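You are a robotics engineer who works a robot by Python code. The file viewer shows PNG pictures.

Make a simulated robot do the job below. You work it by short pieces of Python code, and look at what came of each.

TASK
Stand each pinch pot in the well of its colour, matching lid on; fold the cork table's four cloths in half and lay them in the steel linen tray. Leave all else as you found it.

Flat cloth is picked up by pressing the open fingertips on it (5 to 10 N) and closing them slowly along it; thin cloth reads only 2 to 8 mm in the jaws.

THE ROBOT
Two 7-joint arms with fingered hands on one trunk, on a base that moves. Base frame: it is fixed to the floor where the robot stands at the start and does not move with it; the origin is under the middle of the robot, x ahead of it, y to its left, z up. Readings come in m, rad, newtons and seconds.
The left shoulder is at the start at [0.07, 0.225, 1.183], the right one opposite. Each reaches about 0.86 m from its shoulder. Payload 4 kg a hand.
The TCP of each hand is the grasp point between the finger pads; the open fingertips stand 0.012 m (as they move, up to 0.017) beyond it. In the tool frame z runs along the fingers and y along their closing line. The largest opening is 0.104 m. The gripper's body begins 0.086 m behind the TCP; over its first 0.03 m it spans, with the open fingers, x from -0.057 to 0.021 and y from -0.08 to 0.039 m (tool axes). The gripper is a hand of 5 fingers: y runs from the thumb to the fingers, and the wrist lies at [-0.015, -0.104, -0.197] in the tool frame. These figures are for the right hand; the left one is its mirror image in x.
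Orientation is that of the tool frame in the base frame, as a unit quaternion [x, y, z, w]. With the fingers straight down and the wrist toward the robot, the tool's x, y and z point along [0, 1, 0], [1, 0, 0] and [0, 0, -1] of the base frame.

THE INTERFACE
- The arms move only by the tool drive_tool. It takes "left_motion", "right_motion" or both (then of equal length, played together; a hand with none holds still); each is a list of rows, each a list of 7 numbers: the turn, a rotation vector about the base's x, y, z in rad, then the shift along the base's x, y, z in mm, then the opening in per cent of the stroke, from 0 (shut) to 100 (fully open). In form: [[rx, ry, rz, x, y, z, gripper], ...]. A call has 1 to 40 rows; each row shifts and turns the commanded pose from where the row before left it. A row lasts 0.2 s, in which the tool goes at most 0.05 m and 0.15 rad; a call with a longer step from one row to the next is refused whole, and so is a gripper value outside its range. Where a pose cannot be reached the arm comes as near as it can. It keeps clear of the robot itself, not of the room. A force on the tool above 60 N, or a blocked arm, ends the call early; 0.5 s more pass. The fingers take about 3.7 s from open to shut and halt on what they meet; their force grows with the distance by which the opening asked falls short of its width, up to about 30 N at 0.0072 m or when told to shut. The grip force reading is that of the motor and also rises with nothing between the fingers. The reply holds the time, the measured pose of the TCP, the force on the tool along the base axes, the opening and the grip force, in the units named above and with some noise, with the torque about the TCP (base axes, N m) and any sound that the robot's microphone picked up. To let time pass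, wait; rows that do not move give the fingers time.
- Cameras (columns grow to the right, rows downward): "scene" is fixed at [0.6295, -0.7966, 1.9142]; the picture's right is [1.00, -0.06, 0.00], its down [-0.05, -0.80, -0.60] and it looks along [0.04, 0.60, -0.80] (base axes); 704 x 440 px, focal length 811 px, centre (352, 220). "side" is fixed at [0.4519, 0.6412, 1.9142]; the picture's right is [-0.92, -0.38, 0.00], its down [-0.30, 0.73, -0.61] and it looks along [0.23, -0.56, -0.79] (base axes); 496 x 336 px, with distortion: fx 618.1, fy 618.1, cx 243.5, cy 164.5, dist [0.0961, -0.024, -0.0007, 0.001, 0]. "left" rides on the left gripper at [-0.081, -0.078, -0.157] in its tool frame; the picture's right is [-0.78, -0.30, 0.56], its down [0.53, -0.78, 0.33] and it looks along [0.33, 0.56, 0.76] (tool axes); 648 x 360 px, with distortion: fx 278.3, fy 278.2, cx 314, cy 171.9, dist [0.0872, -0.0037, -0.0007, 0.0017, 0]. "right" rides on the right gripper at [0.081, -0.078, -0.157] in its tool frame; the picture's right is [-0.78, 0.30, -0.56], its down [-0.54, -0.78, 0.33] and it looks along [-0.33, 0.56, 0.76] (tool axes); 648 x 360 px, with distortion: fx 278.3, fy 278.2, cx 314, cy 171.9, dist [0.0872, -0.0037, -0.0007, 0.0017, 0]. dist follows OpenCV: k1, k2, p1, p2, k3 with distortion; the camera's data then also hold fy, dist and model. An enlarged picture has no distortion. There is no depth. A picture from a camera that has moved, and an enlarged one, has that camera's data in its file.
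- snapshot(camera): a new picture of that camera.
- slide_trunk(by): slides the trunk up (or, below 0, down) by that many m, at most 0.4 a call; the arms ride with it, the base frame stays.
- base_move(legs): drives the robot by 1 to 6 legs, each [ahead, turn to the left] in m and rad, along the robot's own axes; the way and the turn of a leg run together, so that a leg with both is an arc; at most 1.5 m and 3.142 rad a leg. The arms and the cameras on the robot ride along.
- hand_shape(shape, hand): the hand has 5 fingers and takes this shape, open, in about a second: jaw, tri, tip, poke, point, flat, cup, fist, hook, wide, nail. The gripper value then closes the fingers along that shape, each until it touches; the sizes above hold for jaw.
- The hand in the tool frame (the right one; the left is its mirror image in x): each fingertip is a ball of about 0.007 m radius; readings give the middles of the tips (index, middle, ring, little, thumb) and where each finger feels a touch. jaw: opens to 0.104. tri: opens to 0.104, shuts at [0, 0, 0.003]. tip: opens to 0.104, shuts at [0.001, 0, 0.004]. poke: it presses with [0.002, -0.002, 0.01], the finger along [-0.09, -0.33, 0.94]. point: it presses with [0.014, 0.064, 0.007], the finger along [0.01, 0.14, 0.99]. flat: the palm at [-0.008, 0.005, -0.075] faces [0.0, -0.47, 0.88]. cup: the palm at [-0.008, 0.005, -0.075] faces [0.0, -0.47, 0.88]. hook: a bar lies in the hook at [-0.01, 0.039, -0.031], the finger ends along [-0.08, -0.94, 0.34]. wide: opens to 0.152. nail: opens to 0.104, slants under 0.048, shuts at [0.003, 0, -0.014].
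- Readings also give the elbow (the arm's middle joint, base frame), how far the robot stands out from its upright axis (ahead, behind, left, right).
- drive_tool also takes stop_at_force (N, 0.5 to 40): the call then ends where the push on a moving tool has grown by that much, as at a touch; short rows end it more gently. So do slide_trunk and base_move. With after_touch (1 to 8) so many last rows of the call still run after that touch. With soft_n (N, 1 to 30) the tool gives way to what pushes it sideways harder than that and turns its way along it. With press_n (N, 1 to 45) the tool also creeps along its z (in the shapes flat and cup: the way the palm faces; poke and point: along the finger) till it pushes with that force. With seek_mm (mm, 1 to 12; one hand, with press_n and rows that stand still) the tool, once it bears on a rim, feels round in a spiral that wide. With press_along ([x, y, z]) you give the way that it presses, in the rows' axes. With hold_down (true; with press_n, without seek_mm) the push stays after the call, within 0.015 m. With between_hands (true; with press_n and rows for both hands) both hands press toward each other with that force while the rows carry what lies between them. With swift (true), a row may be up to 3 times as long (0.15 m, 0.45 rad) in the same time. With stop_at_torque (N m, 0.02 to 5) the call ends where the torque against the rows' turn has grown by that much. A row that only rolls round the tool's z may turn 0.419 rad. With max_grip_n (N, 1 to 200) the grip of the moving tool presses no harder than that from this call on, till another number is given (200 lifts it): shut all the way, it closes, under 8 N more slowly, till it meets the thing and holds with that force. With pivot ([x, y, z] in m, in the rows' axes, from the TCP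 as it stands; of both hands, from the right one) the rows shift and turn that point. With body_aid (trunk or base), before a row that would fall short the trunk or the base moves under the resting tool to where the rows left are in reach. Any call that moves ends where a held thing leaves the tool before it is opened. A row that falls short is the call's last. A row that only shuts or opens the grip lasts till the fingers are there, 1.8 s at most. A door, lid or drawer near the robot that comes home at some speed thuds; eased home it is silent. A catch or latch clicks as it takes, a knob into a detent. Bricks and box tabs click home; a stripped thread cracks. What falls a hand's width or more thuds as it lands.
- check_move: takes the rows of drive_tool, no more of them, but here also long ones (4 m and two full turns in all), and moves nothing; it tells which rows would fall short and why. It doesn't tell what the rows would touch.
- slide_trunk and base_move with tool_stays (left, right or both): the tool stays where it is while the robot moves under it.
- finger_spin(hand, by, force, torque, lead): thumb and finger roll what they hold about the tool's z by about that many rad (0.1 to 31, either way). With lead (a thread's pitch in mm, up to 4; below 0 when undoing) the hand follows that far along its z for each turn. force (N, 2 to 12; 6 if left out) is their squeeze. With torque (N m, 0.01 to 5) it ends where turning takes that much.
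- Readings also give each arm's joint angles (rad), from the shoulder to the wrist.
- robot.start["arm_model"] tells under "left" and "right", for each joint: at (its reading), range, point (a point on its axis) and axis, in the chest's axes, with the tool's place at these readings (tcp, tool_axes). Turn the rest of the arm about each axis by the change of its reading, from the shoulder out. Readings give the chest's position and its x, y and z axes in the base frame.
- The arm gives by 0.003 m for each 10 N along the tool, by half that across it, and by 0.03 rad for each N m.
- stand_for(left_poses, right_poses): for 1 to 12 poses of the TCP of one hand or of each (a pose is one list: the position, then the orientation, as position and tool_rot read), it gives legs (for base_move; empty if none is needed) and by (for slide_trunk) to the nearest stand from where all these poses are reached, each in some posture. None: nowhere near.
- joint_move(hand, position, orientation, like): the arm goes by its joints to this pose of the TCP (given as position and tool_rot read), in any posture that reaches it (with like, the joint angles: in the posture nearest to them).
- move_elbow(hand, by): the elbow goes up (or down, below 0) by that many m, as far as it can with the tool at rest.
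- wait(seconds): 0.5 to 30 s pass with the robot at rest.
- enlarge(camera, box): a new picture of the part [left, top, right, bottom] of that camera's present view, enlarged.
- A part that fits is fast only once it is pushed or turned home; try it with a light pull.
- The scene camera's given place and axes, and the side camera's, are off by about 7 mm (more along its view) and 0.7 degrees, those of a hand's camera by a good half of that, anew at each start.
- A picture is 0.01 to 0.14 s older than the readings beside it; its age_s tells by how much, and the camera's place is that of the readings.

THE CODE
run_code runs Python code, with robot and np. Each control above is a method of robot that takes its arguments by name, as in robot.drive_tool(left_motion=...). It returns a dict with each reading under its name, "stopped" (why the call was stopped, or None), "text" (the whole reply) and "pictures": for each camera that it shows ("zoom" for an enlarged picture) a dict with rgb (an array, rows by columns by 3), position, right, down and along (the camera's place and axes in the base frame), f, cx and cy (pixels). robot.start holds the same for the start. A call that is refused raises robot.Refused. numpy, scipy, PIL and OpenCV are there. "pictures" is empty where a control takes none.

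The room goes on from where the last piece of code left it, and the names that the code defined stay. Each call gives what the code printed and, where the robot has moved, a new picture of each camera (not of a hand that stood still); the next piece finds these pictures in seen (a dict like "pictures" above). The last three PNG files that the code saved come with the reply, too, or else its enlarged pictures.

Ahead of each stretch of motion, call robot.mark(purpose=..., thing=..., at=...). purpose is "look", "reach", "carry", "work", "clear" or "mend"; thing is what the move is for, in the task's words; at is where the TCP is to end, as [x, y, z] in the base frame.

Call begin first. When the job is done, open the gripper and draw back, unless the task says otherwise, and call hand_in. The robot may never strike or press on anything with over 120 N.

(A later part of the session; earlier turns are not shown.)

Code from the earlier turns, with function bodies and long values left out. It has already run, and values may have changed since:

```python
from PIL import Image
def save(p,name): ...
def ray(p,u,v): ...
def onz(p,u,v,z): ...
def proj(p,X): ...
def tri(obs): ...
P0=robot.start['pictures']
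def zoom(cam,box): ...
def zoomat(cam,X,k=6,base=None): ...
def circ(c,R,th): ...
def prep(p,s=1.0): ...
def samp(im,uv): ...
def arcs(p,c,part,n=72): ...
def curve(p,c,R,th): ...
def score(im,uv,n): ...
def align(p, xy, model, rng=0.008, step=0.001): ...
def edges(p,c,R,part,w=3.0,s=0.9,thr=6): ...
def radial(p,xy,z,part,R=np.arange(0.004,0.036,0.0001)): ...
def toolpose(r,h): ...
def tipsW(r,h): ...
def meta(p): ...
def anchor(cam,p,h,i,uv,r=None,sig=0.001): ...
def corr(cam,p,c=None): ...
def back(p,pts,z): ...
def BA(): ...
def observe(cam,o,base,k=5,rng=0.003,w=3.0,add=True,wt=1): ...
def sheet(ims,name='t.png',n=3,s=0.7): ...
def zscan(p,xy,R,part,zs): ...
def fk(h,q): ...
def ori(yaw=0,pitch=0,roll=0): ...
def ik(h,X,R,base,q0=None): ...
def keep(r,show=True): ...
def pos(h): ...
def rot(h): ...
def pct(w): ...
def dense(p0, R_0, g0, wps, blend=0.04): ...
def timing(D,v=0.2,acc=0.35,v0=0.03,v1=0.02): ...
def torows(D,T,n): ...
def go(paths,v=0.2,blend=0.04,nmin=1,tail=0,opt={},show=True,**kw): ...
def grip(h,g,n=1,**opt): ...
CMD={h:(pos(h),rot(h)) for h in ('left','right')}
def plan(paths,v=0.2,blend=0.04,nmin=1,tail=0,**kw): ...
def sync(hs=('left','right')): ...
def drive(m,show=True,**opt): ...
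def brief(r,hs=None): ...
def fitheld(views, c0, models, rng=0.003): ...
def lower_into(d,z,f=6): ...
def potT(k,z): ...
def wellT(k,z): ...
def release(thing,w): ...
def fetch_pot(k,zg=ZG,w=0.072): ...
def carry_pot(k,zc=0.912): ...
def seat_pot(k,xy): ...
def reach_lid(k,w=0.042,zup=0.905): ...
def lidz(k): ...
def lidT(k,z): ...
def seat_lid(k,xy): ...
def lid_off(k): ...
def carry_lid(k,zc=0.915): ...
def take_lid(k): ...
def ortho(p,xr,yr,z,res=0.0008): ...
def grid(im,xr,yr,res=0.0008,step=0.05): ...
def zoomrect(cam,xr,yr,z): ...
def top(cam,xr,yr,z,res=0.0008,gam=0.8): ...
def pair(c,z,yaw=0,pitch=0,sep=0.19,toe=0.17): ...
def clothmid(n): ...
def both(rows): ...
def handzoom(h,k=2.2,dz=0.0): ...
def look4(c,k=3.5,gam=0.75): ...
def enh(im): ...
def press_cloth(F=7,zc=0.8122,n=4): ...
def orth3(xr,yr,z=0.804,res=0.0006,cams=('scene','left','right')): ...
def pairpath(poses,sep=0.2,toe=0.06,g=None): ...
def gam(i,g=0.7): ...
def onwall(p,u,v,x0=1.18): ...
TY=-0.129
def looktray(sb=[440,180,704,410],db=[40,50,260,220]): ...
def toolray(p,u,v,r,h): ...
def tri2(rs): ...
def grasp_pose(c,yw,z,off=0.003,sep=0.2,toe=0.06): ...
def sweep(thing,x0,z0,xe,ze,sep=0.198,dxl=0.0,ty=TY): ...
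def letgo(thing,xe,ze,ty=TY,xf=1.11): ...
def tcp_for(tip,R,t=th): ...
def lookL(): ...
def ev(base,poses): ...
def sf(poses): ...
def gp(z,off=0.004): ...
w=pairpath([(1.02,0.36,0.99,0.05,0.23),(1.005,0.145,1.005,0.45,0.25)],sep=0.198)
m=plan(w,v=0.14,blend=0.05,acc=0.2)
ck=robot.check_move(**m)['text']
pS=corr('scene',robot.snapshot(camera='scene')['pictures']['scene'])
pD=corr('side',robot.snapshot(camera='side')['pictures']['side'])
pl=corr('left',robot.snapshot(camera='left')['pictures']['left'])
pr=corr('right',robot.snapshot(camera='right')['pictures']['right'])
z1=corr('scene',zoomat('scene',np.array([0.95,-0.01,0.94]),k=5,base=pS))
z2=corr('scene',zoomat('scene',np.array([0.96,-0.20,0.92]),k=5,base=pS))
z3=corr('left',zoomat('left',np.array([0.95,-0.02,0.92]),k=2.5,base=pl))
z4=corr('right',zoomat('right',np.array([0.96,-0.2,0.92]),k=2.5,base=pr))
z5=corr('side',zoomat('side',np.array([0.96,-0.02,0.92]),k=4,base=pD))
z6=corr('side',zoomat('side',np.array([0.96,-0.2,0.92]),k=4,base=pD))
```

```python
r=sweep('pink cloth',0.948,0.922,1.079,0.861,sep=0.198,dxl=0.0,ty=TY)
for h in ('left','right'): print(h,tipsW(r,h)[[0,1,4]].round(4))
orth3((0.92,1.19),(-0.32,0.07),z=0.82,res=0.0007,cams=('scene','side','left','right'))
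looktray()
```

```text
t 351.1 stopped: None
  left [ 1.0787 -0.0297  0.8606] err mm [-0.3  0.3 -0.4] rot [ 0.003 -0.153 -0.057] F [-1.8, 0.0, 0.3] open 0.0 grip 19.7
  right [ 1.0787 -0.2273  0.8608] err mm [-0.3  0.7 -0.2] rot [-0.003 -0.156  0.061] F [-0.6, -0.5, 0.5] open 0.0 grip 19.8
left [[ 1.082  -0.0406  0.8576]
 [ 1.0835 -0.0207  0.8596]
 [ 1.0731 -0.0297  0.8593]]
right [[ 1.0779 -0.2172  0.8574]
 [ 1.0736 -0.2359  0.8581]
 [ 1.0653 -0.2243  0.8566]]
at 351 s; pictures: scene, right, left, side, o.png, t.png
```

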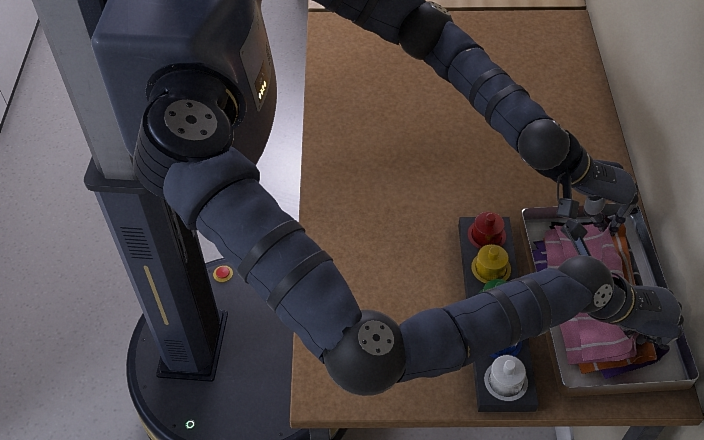

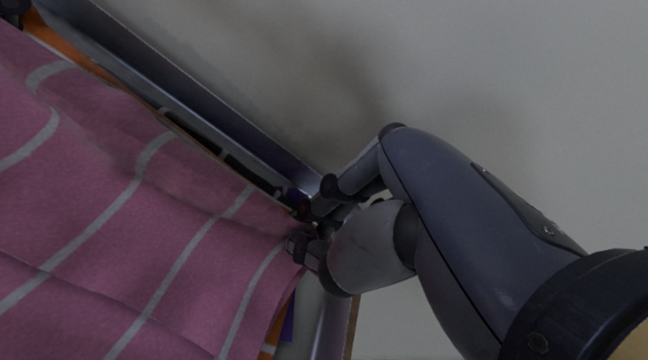

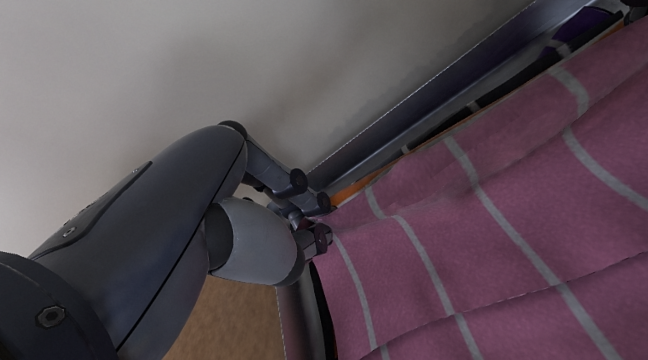

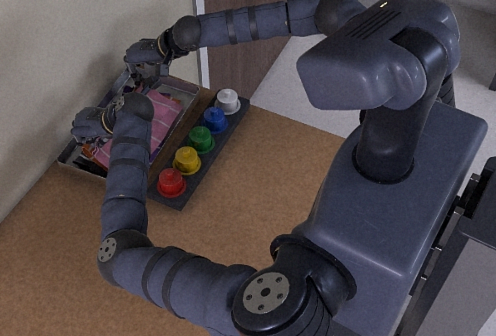

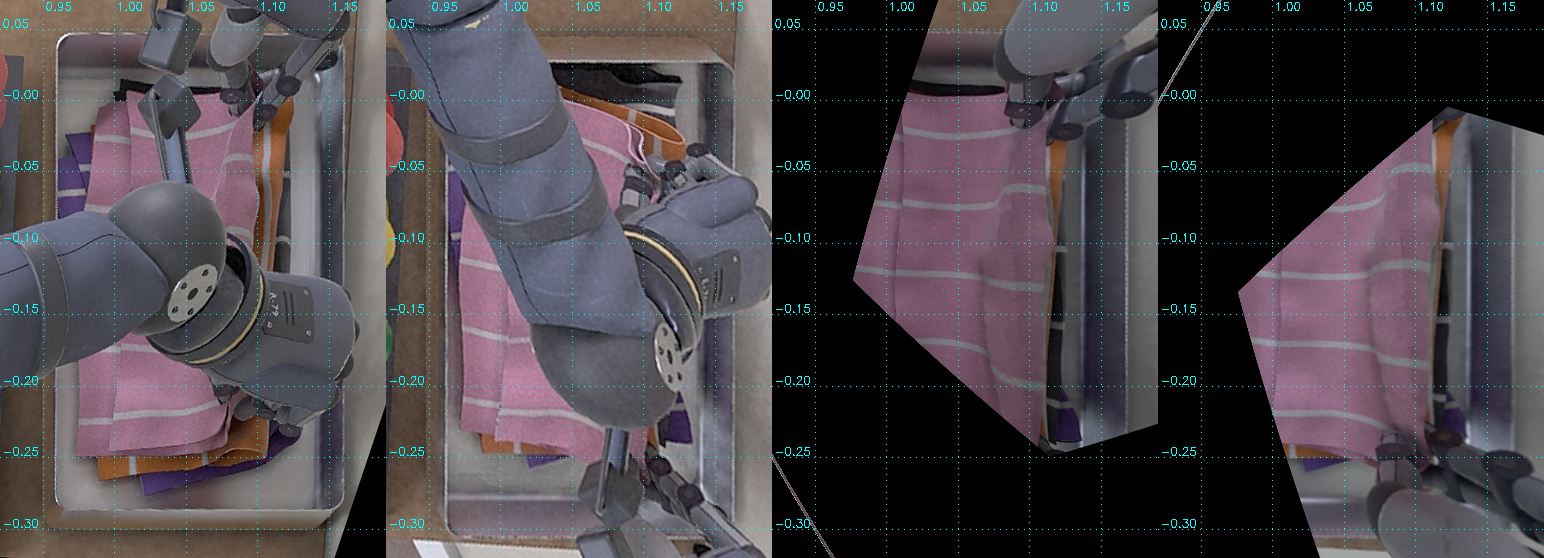

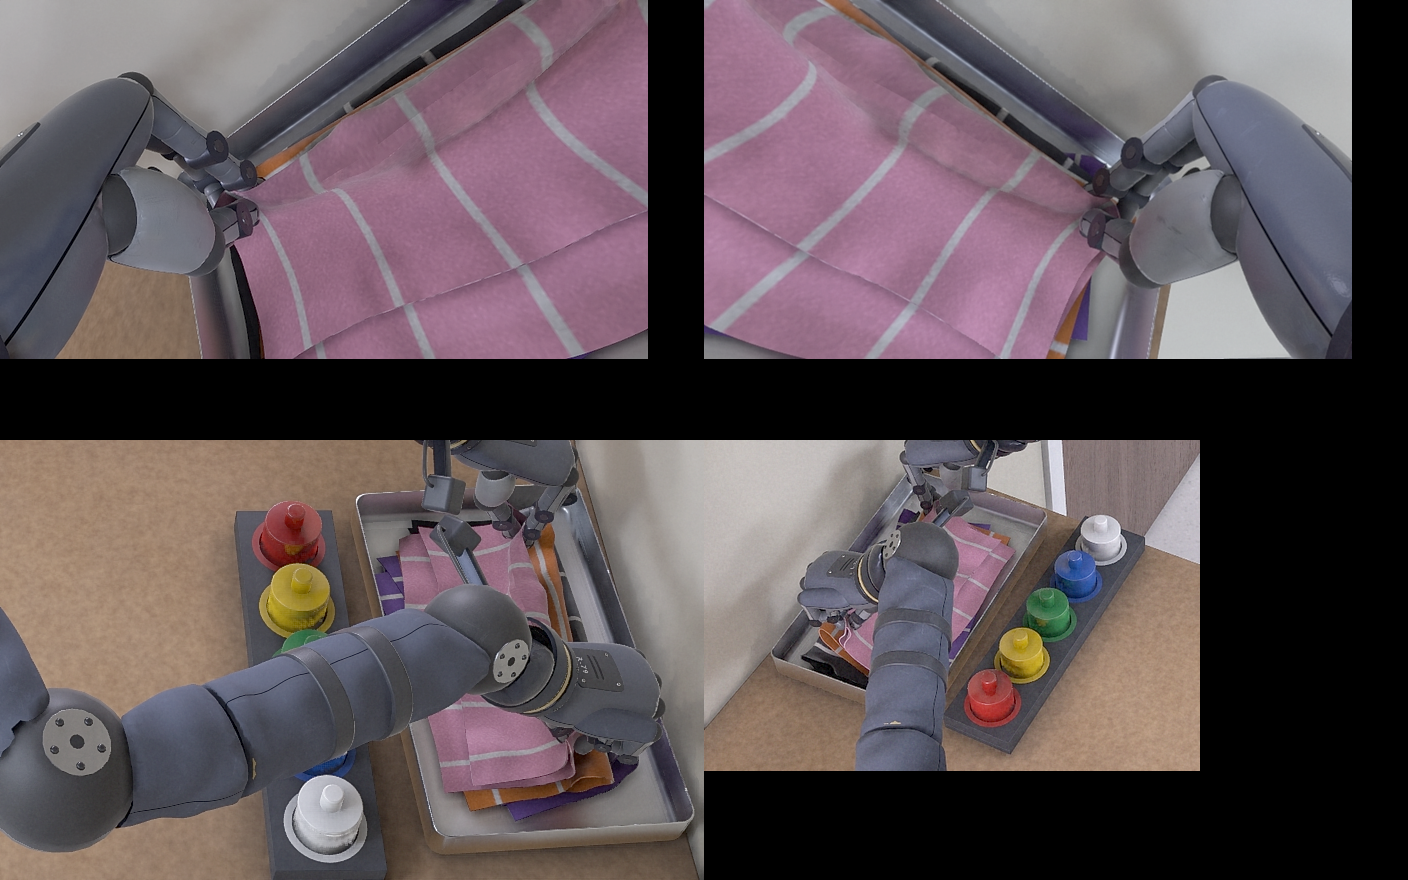

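```python
robot.mark(purpose='clear',thing='pink cloth',at=[1.06,-0.228,0.97])
r=drive(both([[0,0,0,0,0,0,pct(0.036)]]))
for h in ('left','right'): print(h,tipsW(r,h)[[0,1,4]].round(4))
looktray()
```

```text
t 352.5 stopped: None
  left [ 1.0787 -0.0295  0.8607] err mm [-0.3  0.5 -0.3] rot [ 0.003 -0.153 -0.057] F [-1.8, -0.1, 0.4] open 0.0371 grip 0.1
  right [ 1.0784 -0.2274  0.8609] err mm [-0.6  0.6 -0.1] rot [-0.003 -0.156  0.061] F [-0.4, -1.1, 0.6] open 0.0366 grip 0.0
  extra: {'left_mean force': [-1.8, -0.07, 0.36], 'right_mean force': [-0.58, -0.86, 0.63]}
left [[ 1.1037 -0.0392  0.8607]
 [ 1.1045 -0.0216  0.8603]
 [ 1.0531 -0.0284  0.8537]]
right [[ 1.1028 -0.2176  0.8608]
 [ 1.1049 -0.2347  0.8608]
 [ 1.0535 -0.2286  0.854 ]]
at 353 s; pictures: scene, right, left, side, t.png
```

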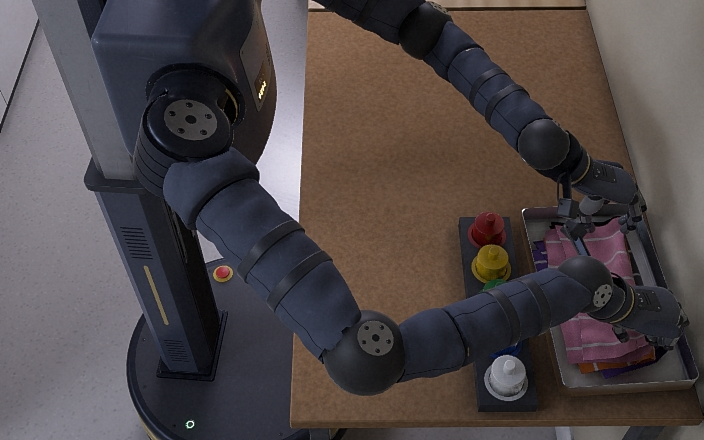

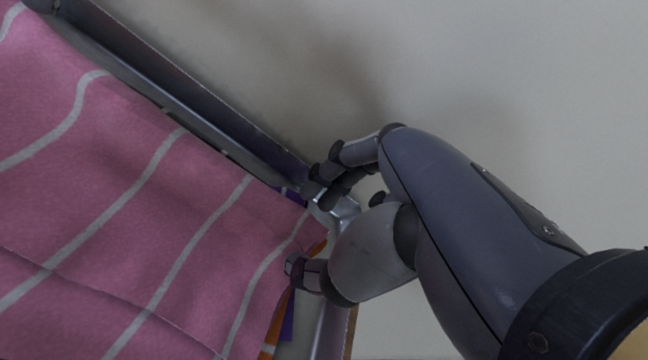

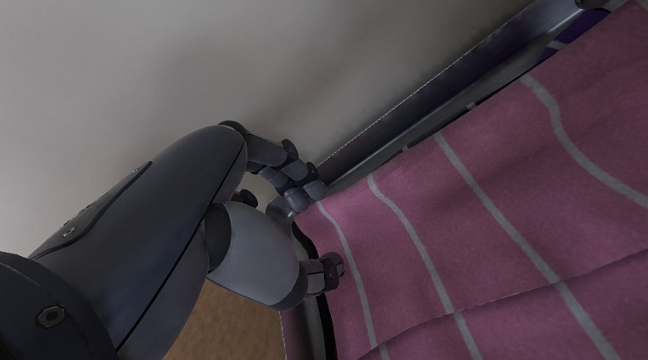

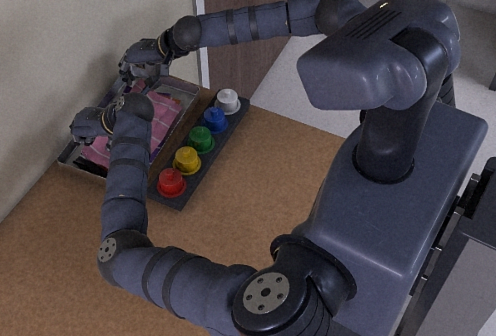

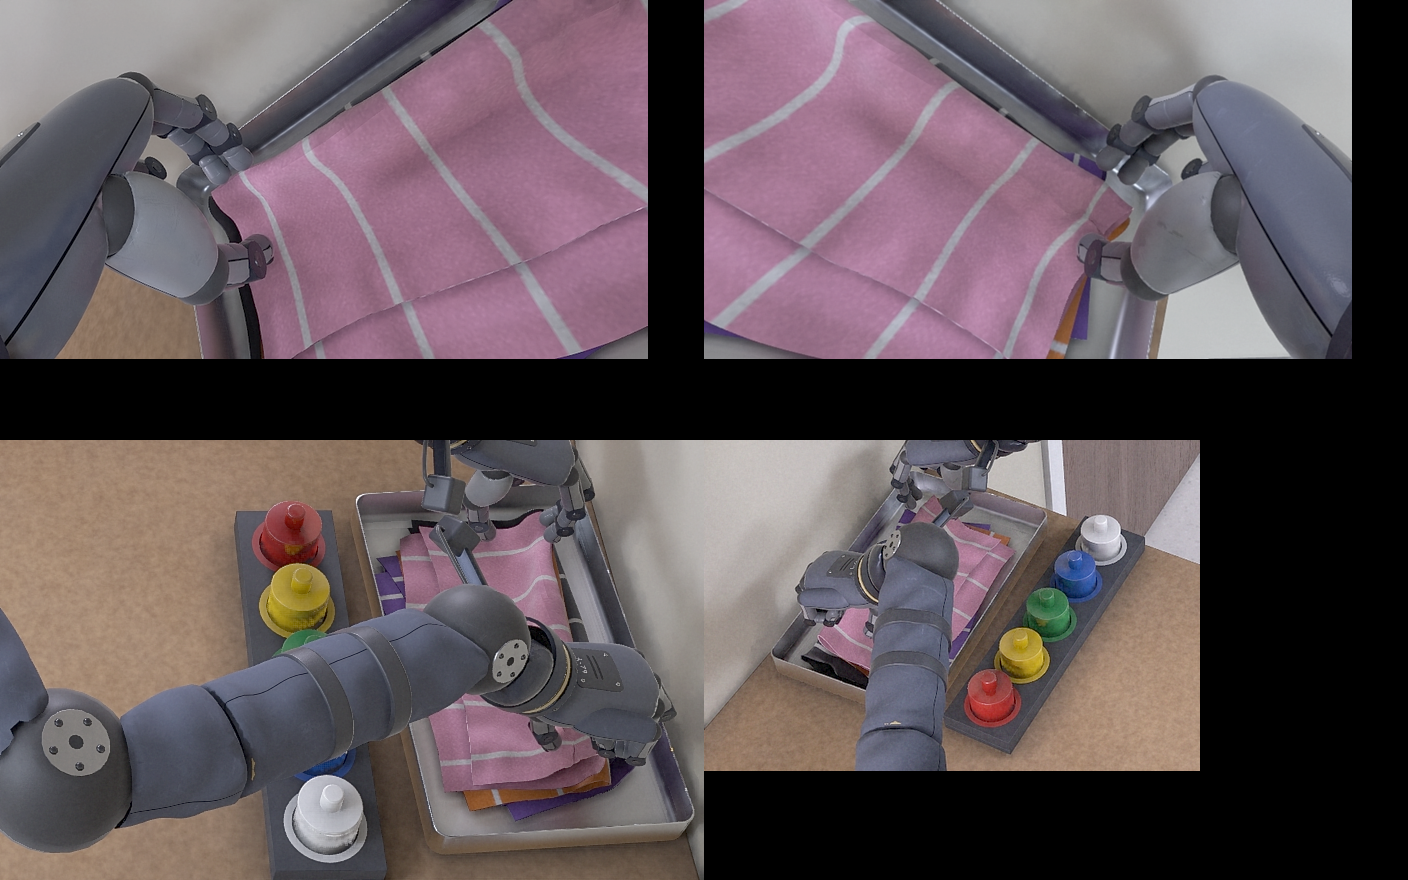

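```python
g0=pct(0.036)
w={h:[(CMD[h][0]+[-0.002,0,0.05],CMD[h][1],g0)] for h in ('left','right')}
w1=pairpath([(1.0,-0.07,0.975,-0.05,0.25)],sep=0.22,g=pct(0.07))
w2=pairpath([(0.87,0.12,1.02,-0.15,0.45)],sep=0.30,g=100)
for h in w: w[h]+=w1[h]+w2[h]
m=plan(w,v=0.17,blend=0.03,tail=1)
ck=robot.check_move(**m)['text']; print(len(m['left_motion']),ck)
ev((0.422,0.1219,-0.15,1.184),[(0.87,0.12,1.02,-0.15,0.45)])
```

```text
16 left hand would fall short: row 12, 13, 14, 15 (row 12: joint 4 at its end (1 is at the shoulder); short by 0.007 m and 0.0 rad; the last pose is in reach with the trunk moved by 0.15 m; with body_aid the robot looks for a place from which the rows are in reach)
right hand would fall short: row 14, 15 (row 14: joint 4 at its end (1 is at the shoulder); short by 0.007 m and 0.0 rad; the last pose is in reach with the trunk moved by 0.05 m; with body_aid the robot looks for a place from which the rows are in reach)
left fingertips at the last pose, as now bent (base frame): [[0.914, 0.256, 1.027], [0.918, 0.272, 1.028], [0.868, 0.298, 1.067], [0.866, 0.311, 1.073], [0.87, 0.274, 1.006]]
right fingertips at the last pose, as now bent (base frame): [[0.872, -0.021, 1.027], [0.871, -0.039, 1.027], [0.814, -0.048, 1.068], [0.81, -0.059, 1.073], [0.825, -0.026, 1.006]]
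(0.422, 0.1219, -0.15) (0.87, 0.12, 1.02)  | l q2 0.94 q4 2.46 q6 -1.57 q7 1.39 e 0.034 elb [0.77 0.55 1.14] | r q2 0.44 q4 2.44 q6 -1.96 q7 1.61 e 0.000 elb [ 0.74 -0.28  1.12]
at 353 s; pictures: scene, side
```

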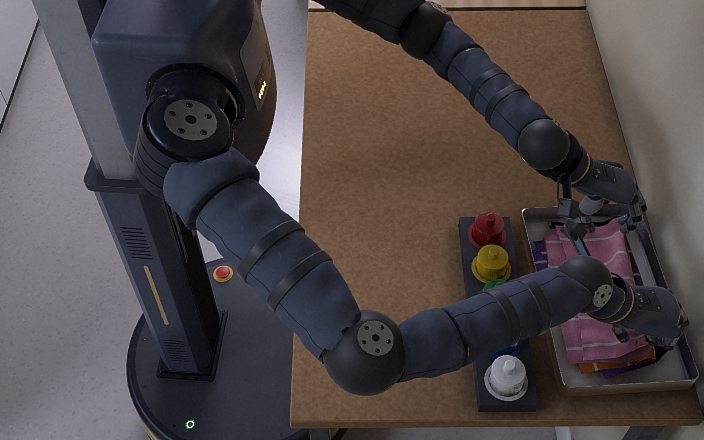

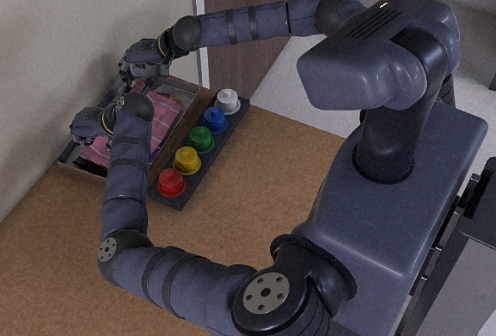

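```python
w={h:[(CMD[h][0]+[-0.002,0,0.05],CMD[h][1],g0)] for h in ('left','right')}
w1=pairpath([(1.02,-0.08,0.975,-0.05,0.2)],sep=0.21,g=pct(0.07))
w2=pairpath([(0.955,0.09,1.02,-0.15,0.25)],sep=0.26,g=100)
for h in w: w[h]+=w1[h]+w2[h]
m=plan(w,v=0.17,blend=0.03,tail=1)
ck=robot.check_move(**m)['text']; print(len(m['left_motion']),ck)
if 'every row is in reach' in ck:
    robot.mark(purpose='clear',thing='pink cloth',at=list(map(float,w['right'][-1][0])))
    r=drive(m)
    looktray()
    orth3((0.82,1.19),(-0.33,0.07),z=0.82,res=0.0007,cams=('scene','side','right'))
```

```text
14 every row is in reach
left fingertips at the last pose, as now bent (base frame): [[0.997, 0.206, 1.022], [1.001, 0.223, 1.022], [0.959, 0.247, 1.072], [0.959, 0.259, 1.079], [0.949, 0.224, 1.01]]
right fingertips at the last pose, as now bent (base frame): [[0.961, -0.031, 1.022], [0.96, -0.049, 1.022], [0.912, -0.06, 1.073], [0.909, -0.071, 1.079], [0.911, -0.036, 1.011]]
t 355.5 stopped: None
  left [0.9741 0.2193 1.0199] err mm [-0.3  0.8 -0.1] rot [-0.016 -0.251 -0.204] F [-1.2, -1.6, -0.2] open 0.1016 grip 0.1
  right [ 0.9358 -0.0381  1.0199] err mm [ 0.2  0.4 -0.1] rot [-0.023 -0.247 -0.088] F [1.1, -1.8, 1.6] open 0.1026 grip 0.1
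at 356 s; pictures: scene, right, left, side, t.png, o.png
```

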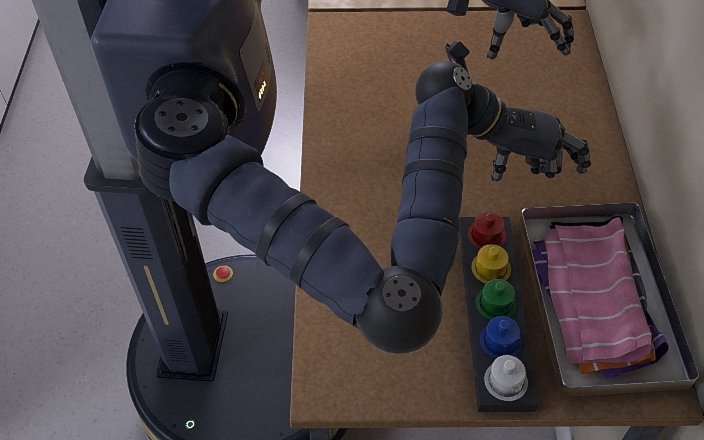

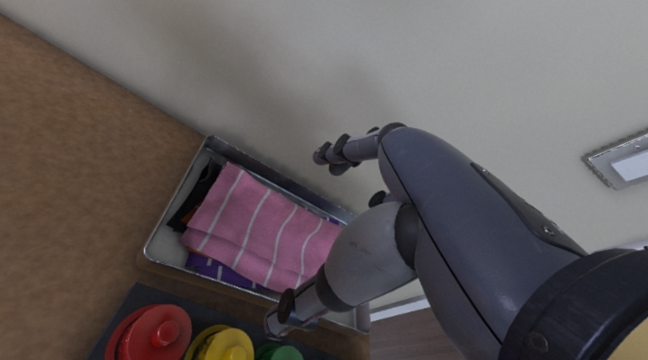

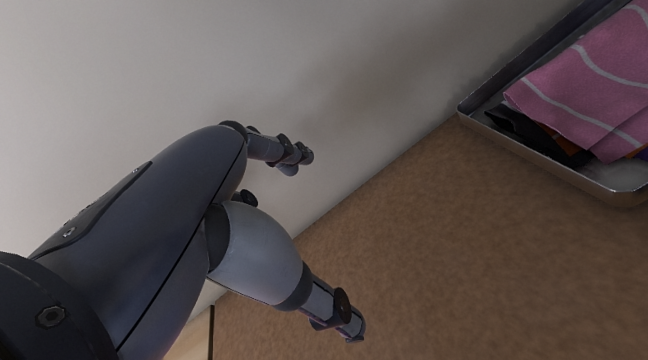

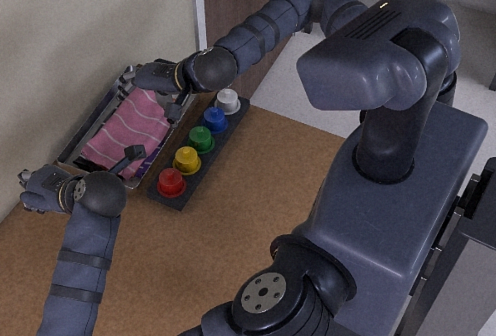

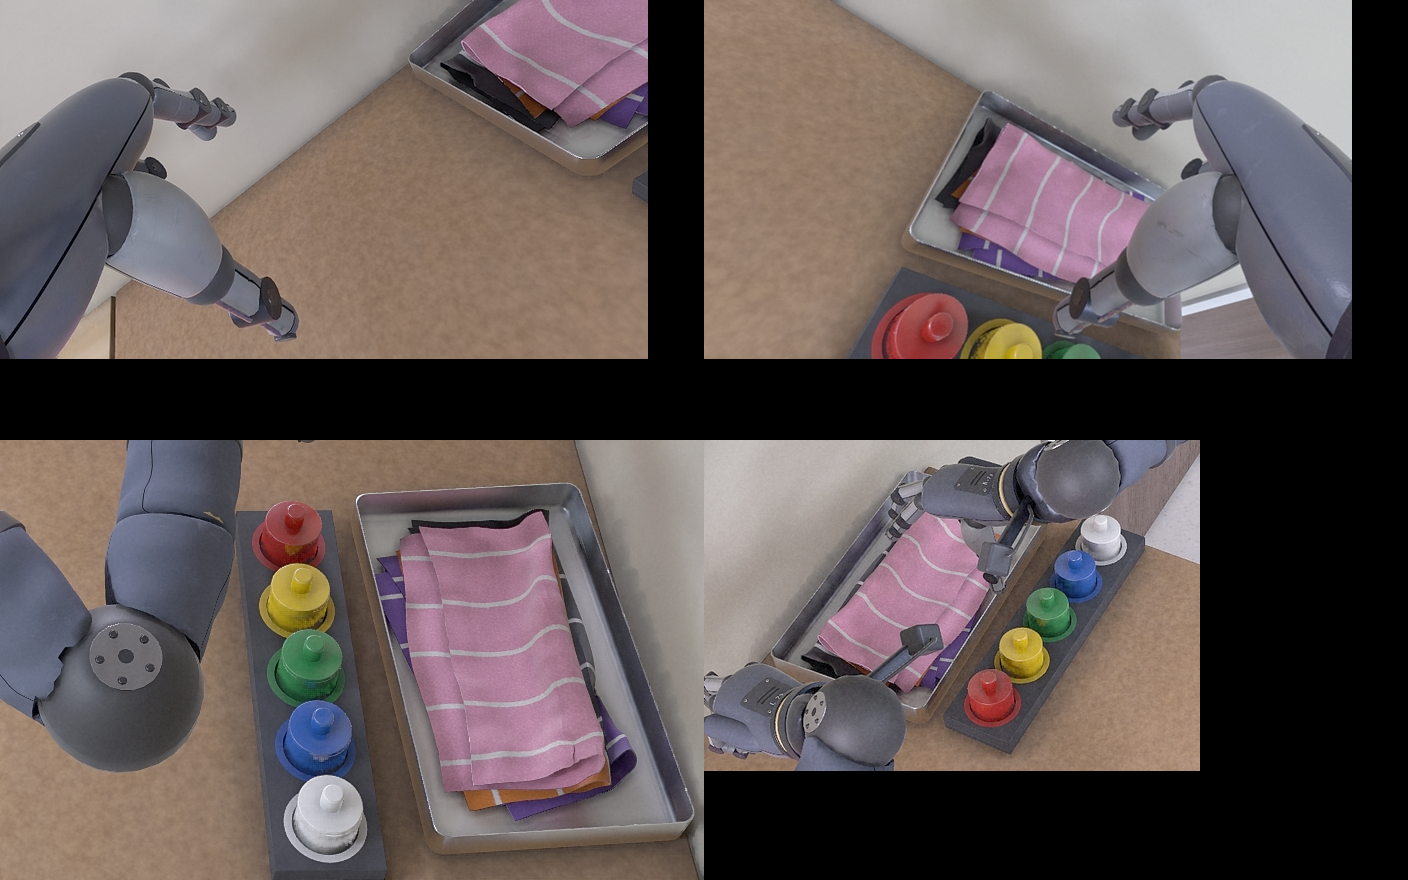

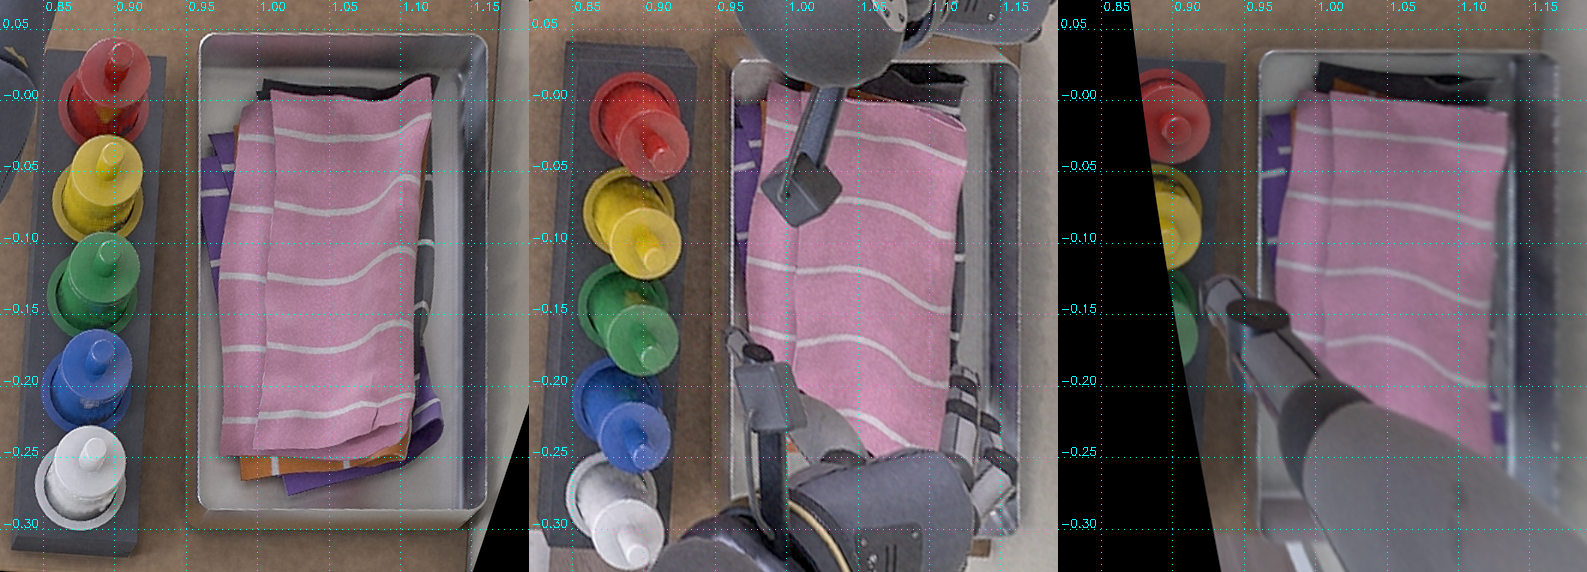

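```python
pS=corr('scene',robot.snapshot(camera='scene')['pictures']['scene'])
pD=corr('side',robot.snapshot(camera='side')['pictures']['side'])
pl=corr('left',robot.snapshot(camera='left')['pictures']['left'])
ims=[zoomat('scene',np.array([1.05,-0.23,0.825]),k=4.5,base=pS),zoomat('left',np.array([1.05,-0.01,0.825]),k=3,base=pl),
     zoomat('scene',np.array([0.885,-0.07,0.84]),k=3.2,base=pS),zoomat('side',np.array([0.885,-0.14,0.84]),k=2.6,base=pD)]
sheet([gam(i['rgb']) for i in ims],n=2,s=1.05)
Image.fromarray(np.hstack([P0['scene']['rgb'],pS['rgb']])).save('a.png')
```

```text
at 356 s; pictures: t.png, a.png
```

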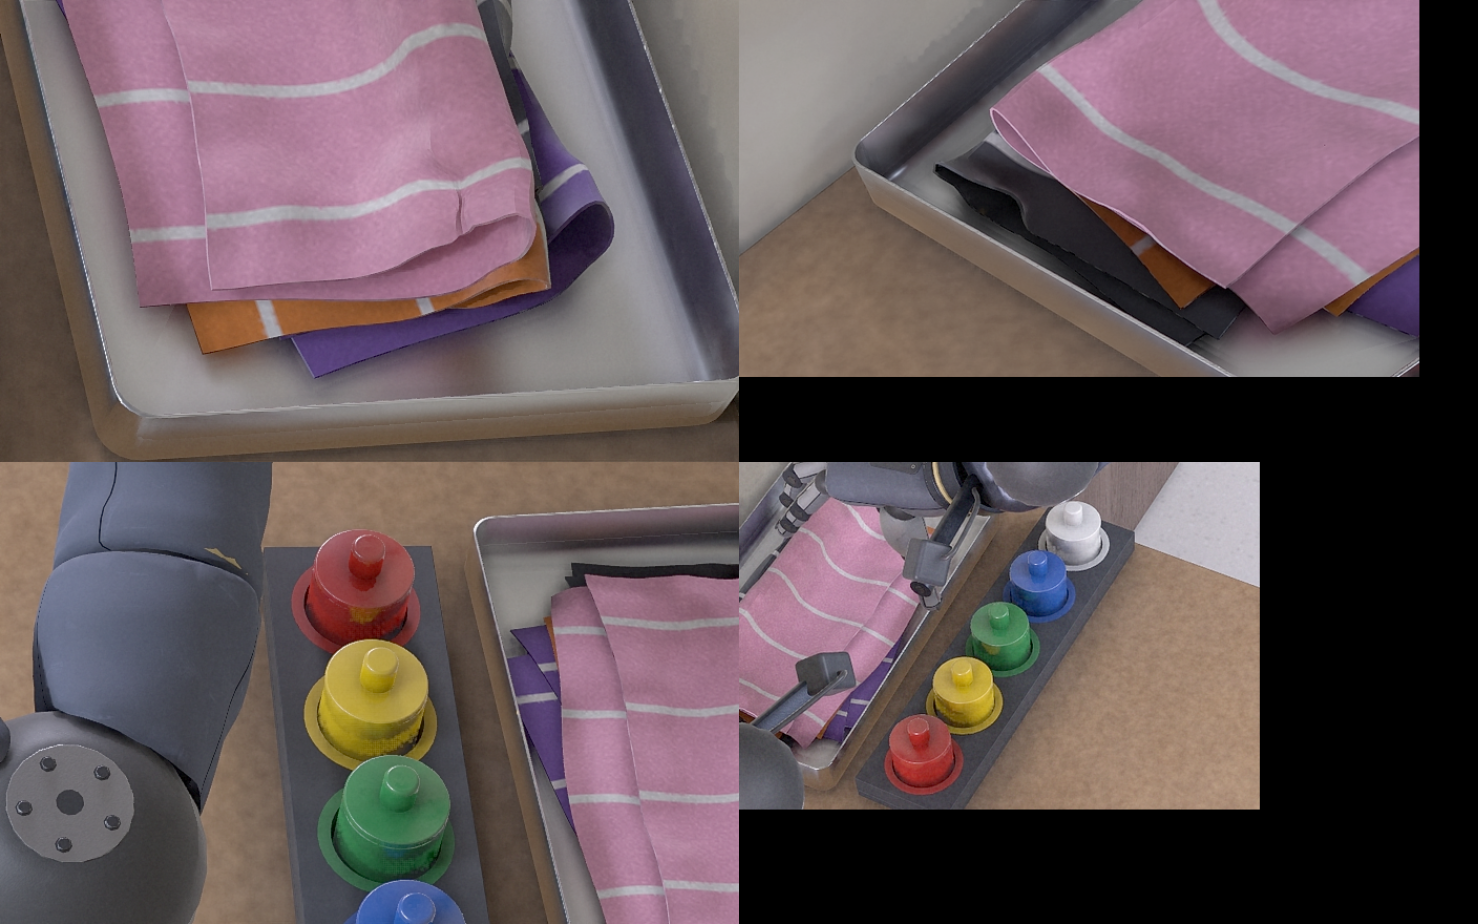

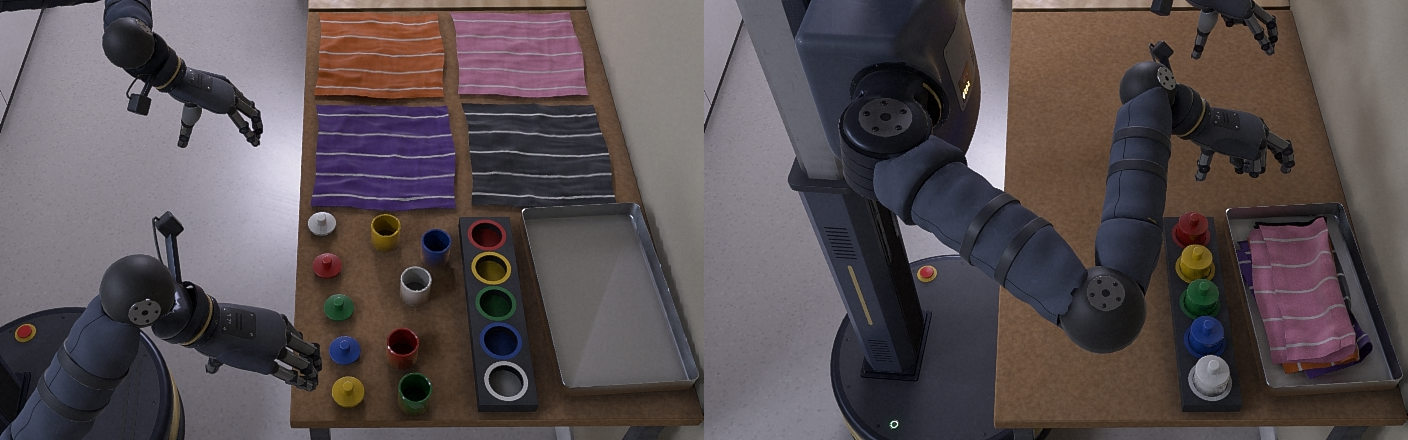

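Request:
hand_in()

```text
Handed in.
```

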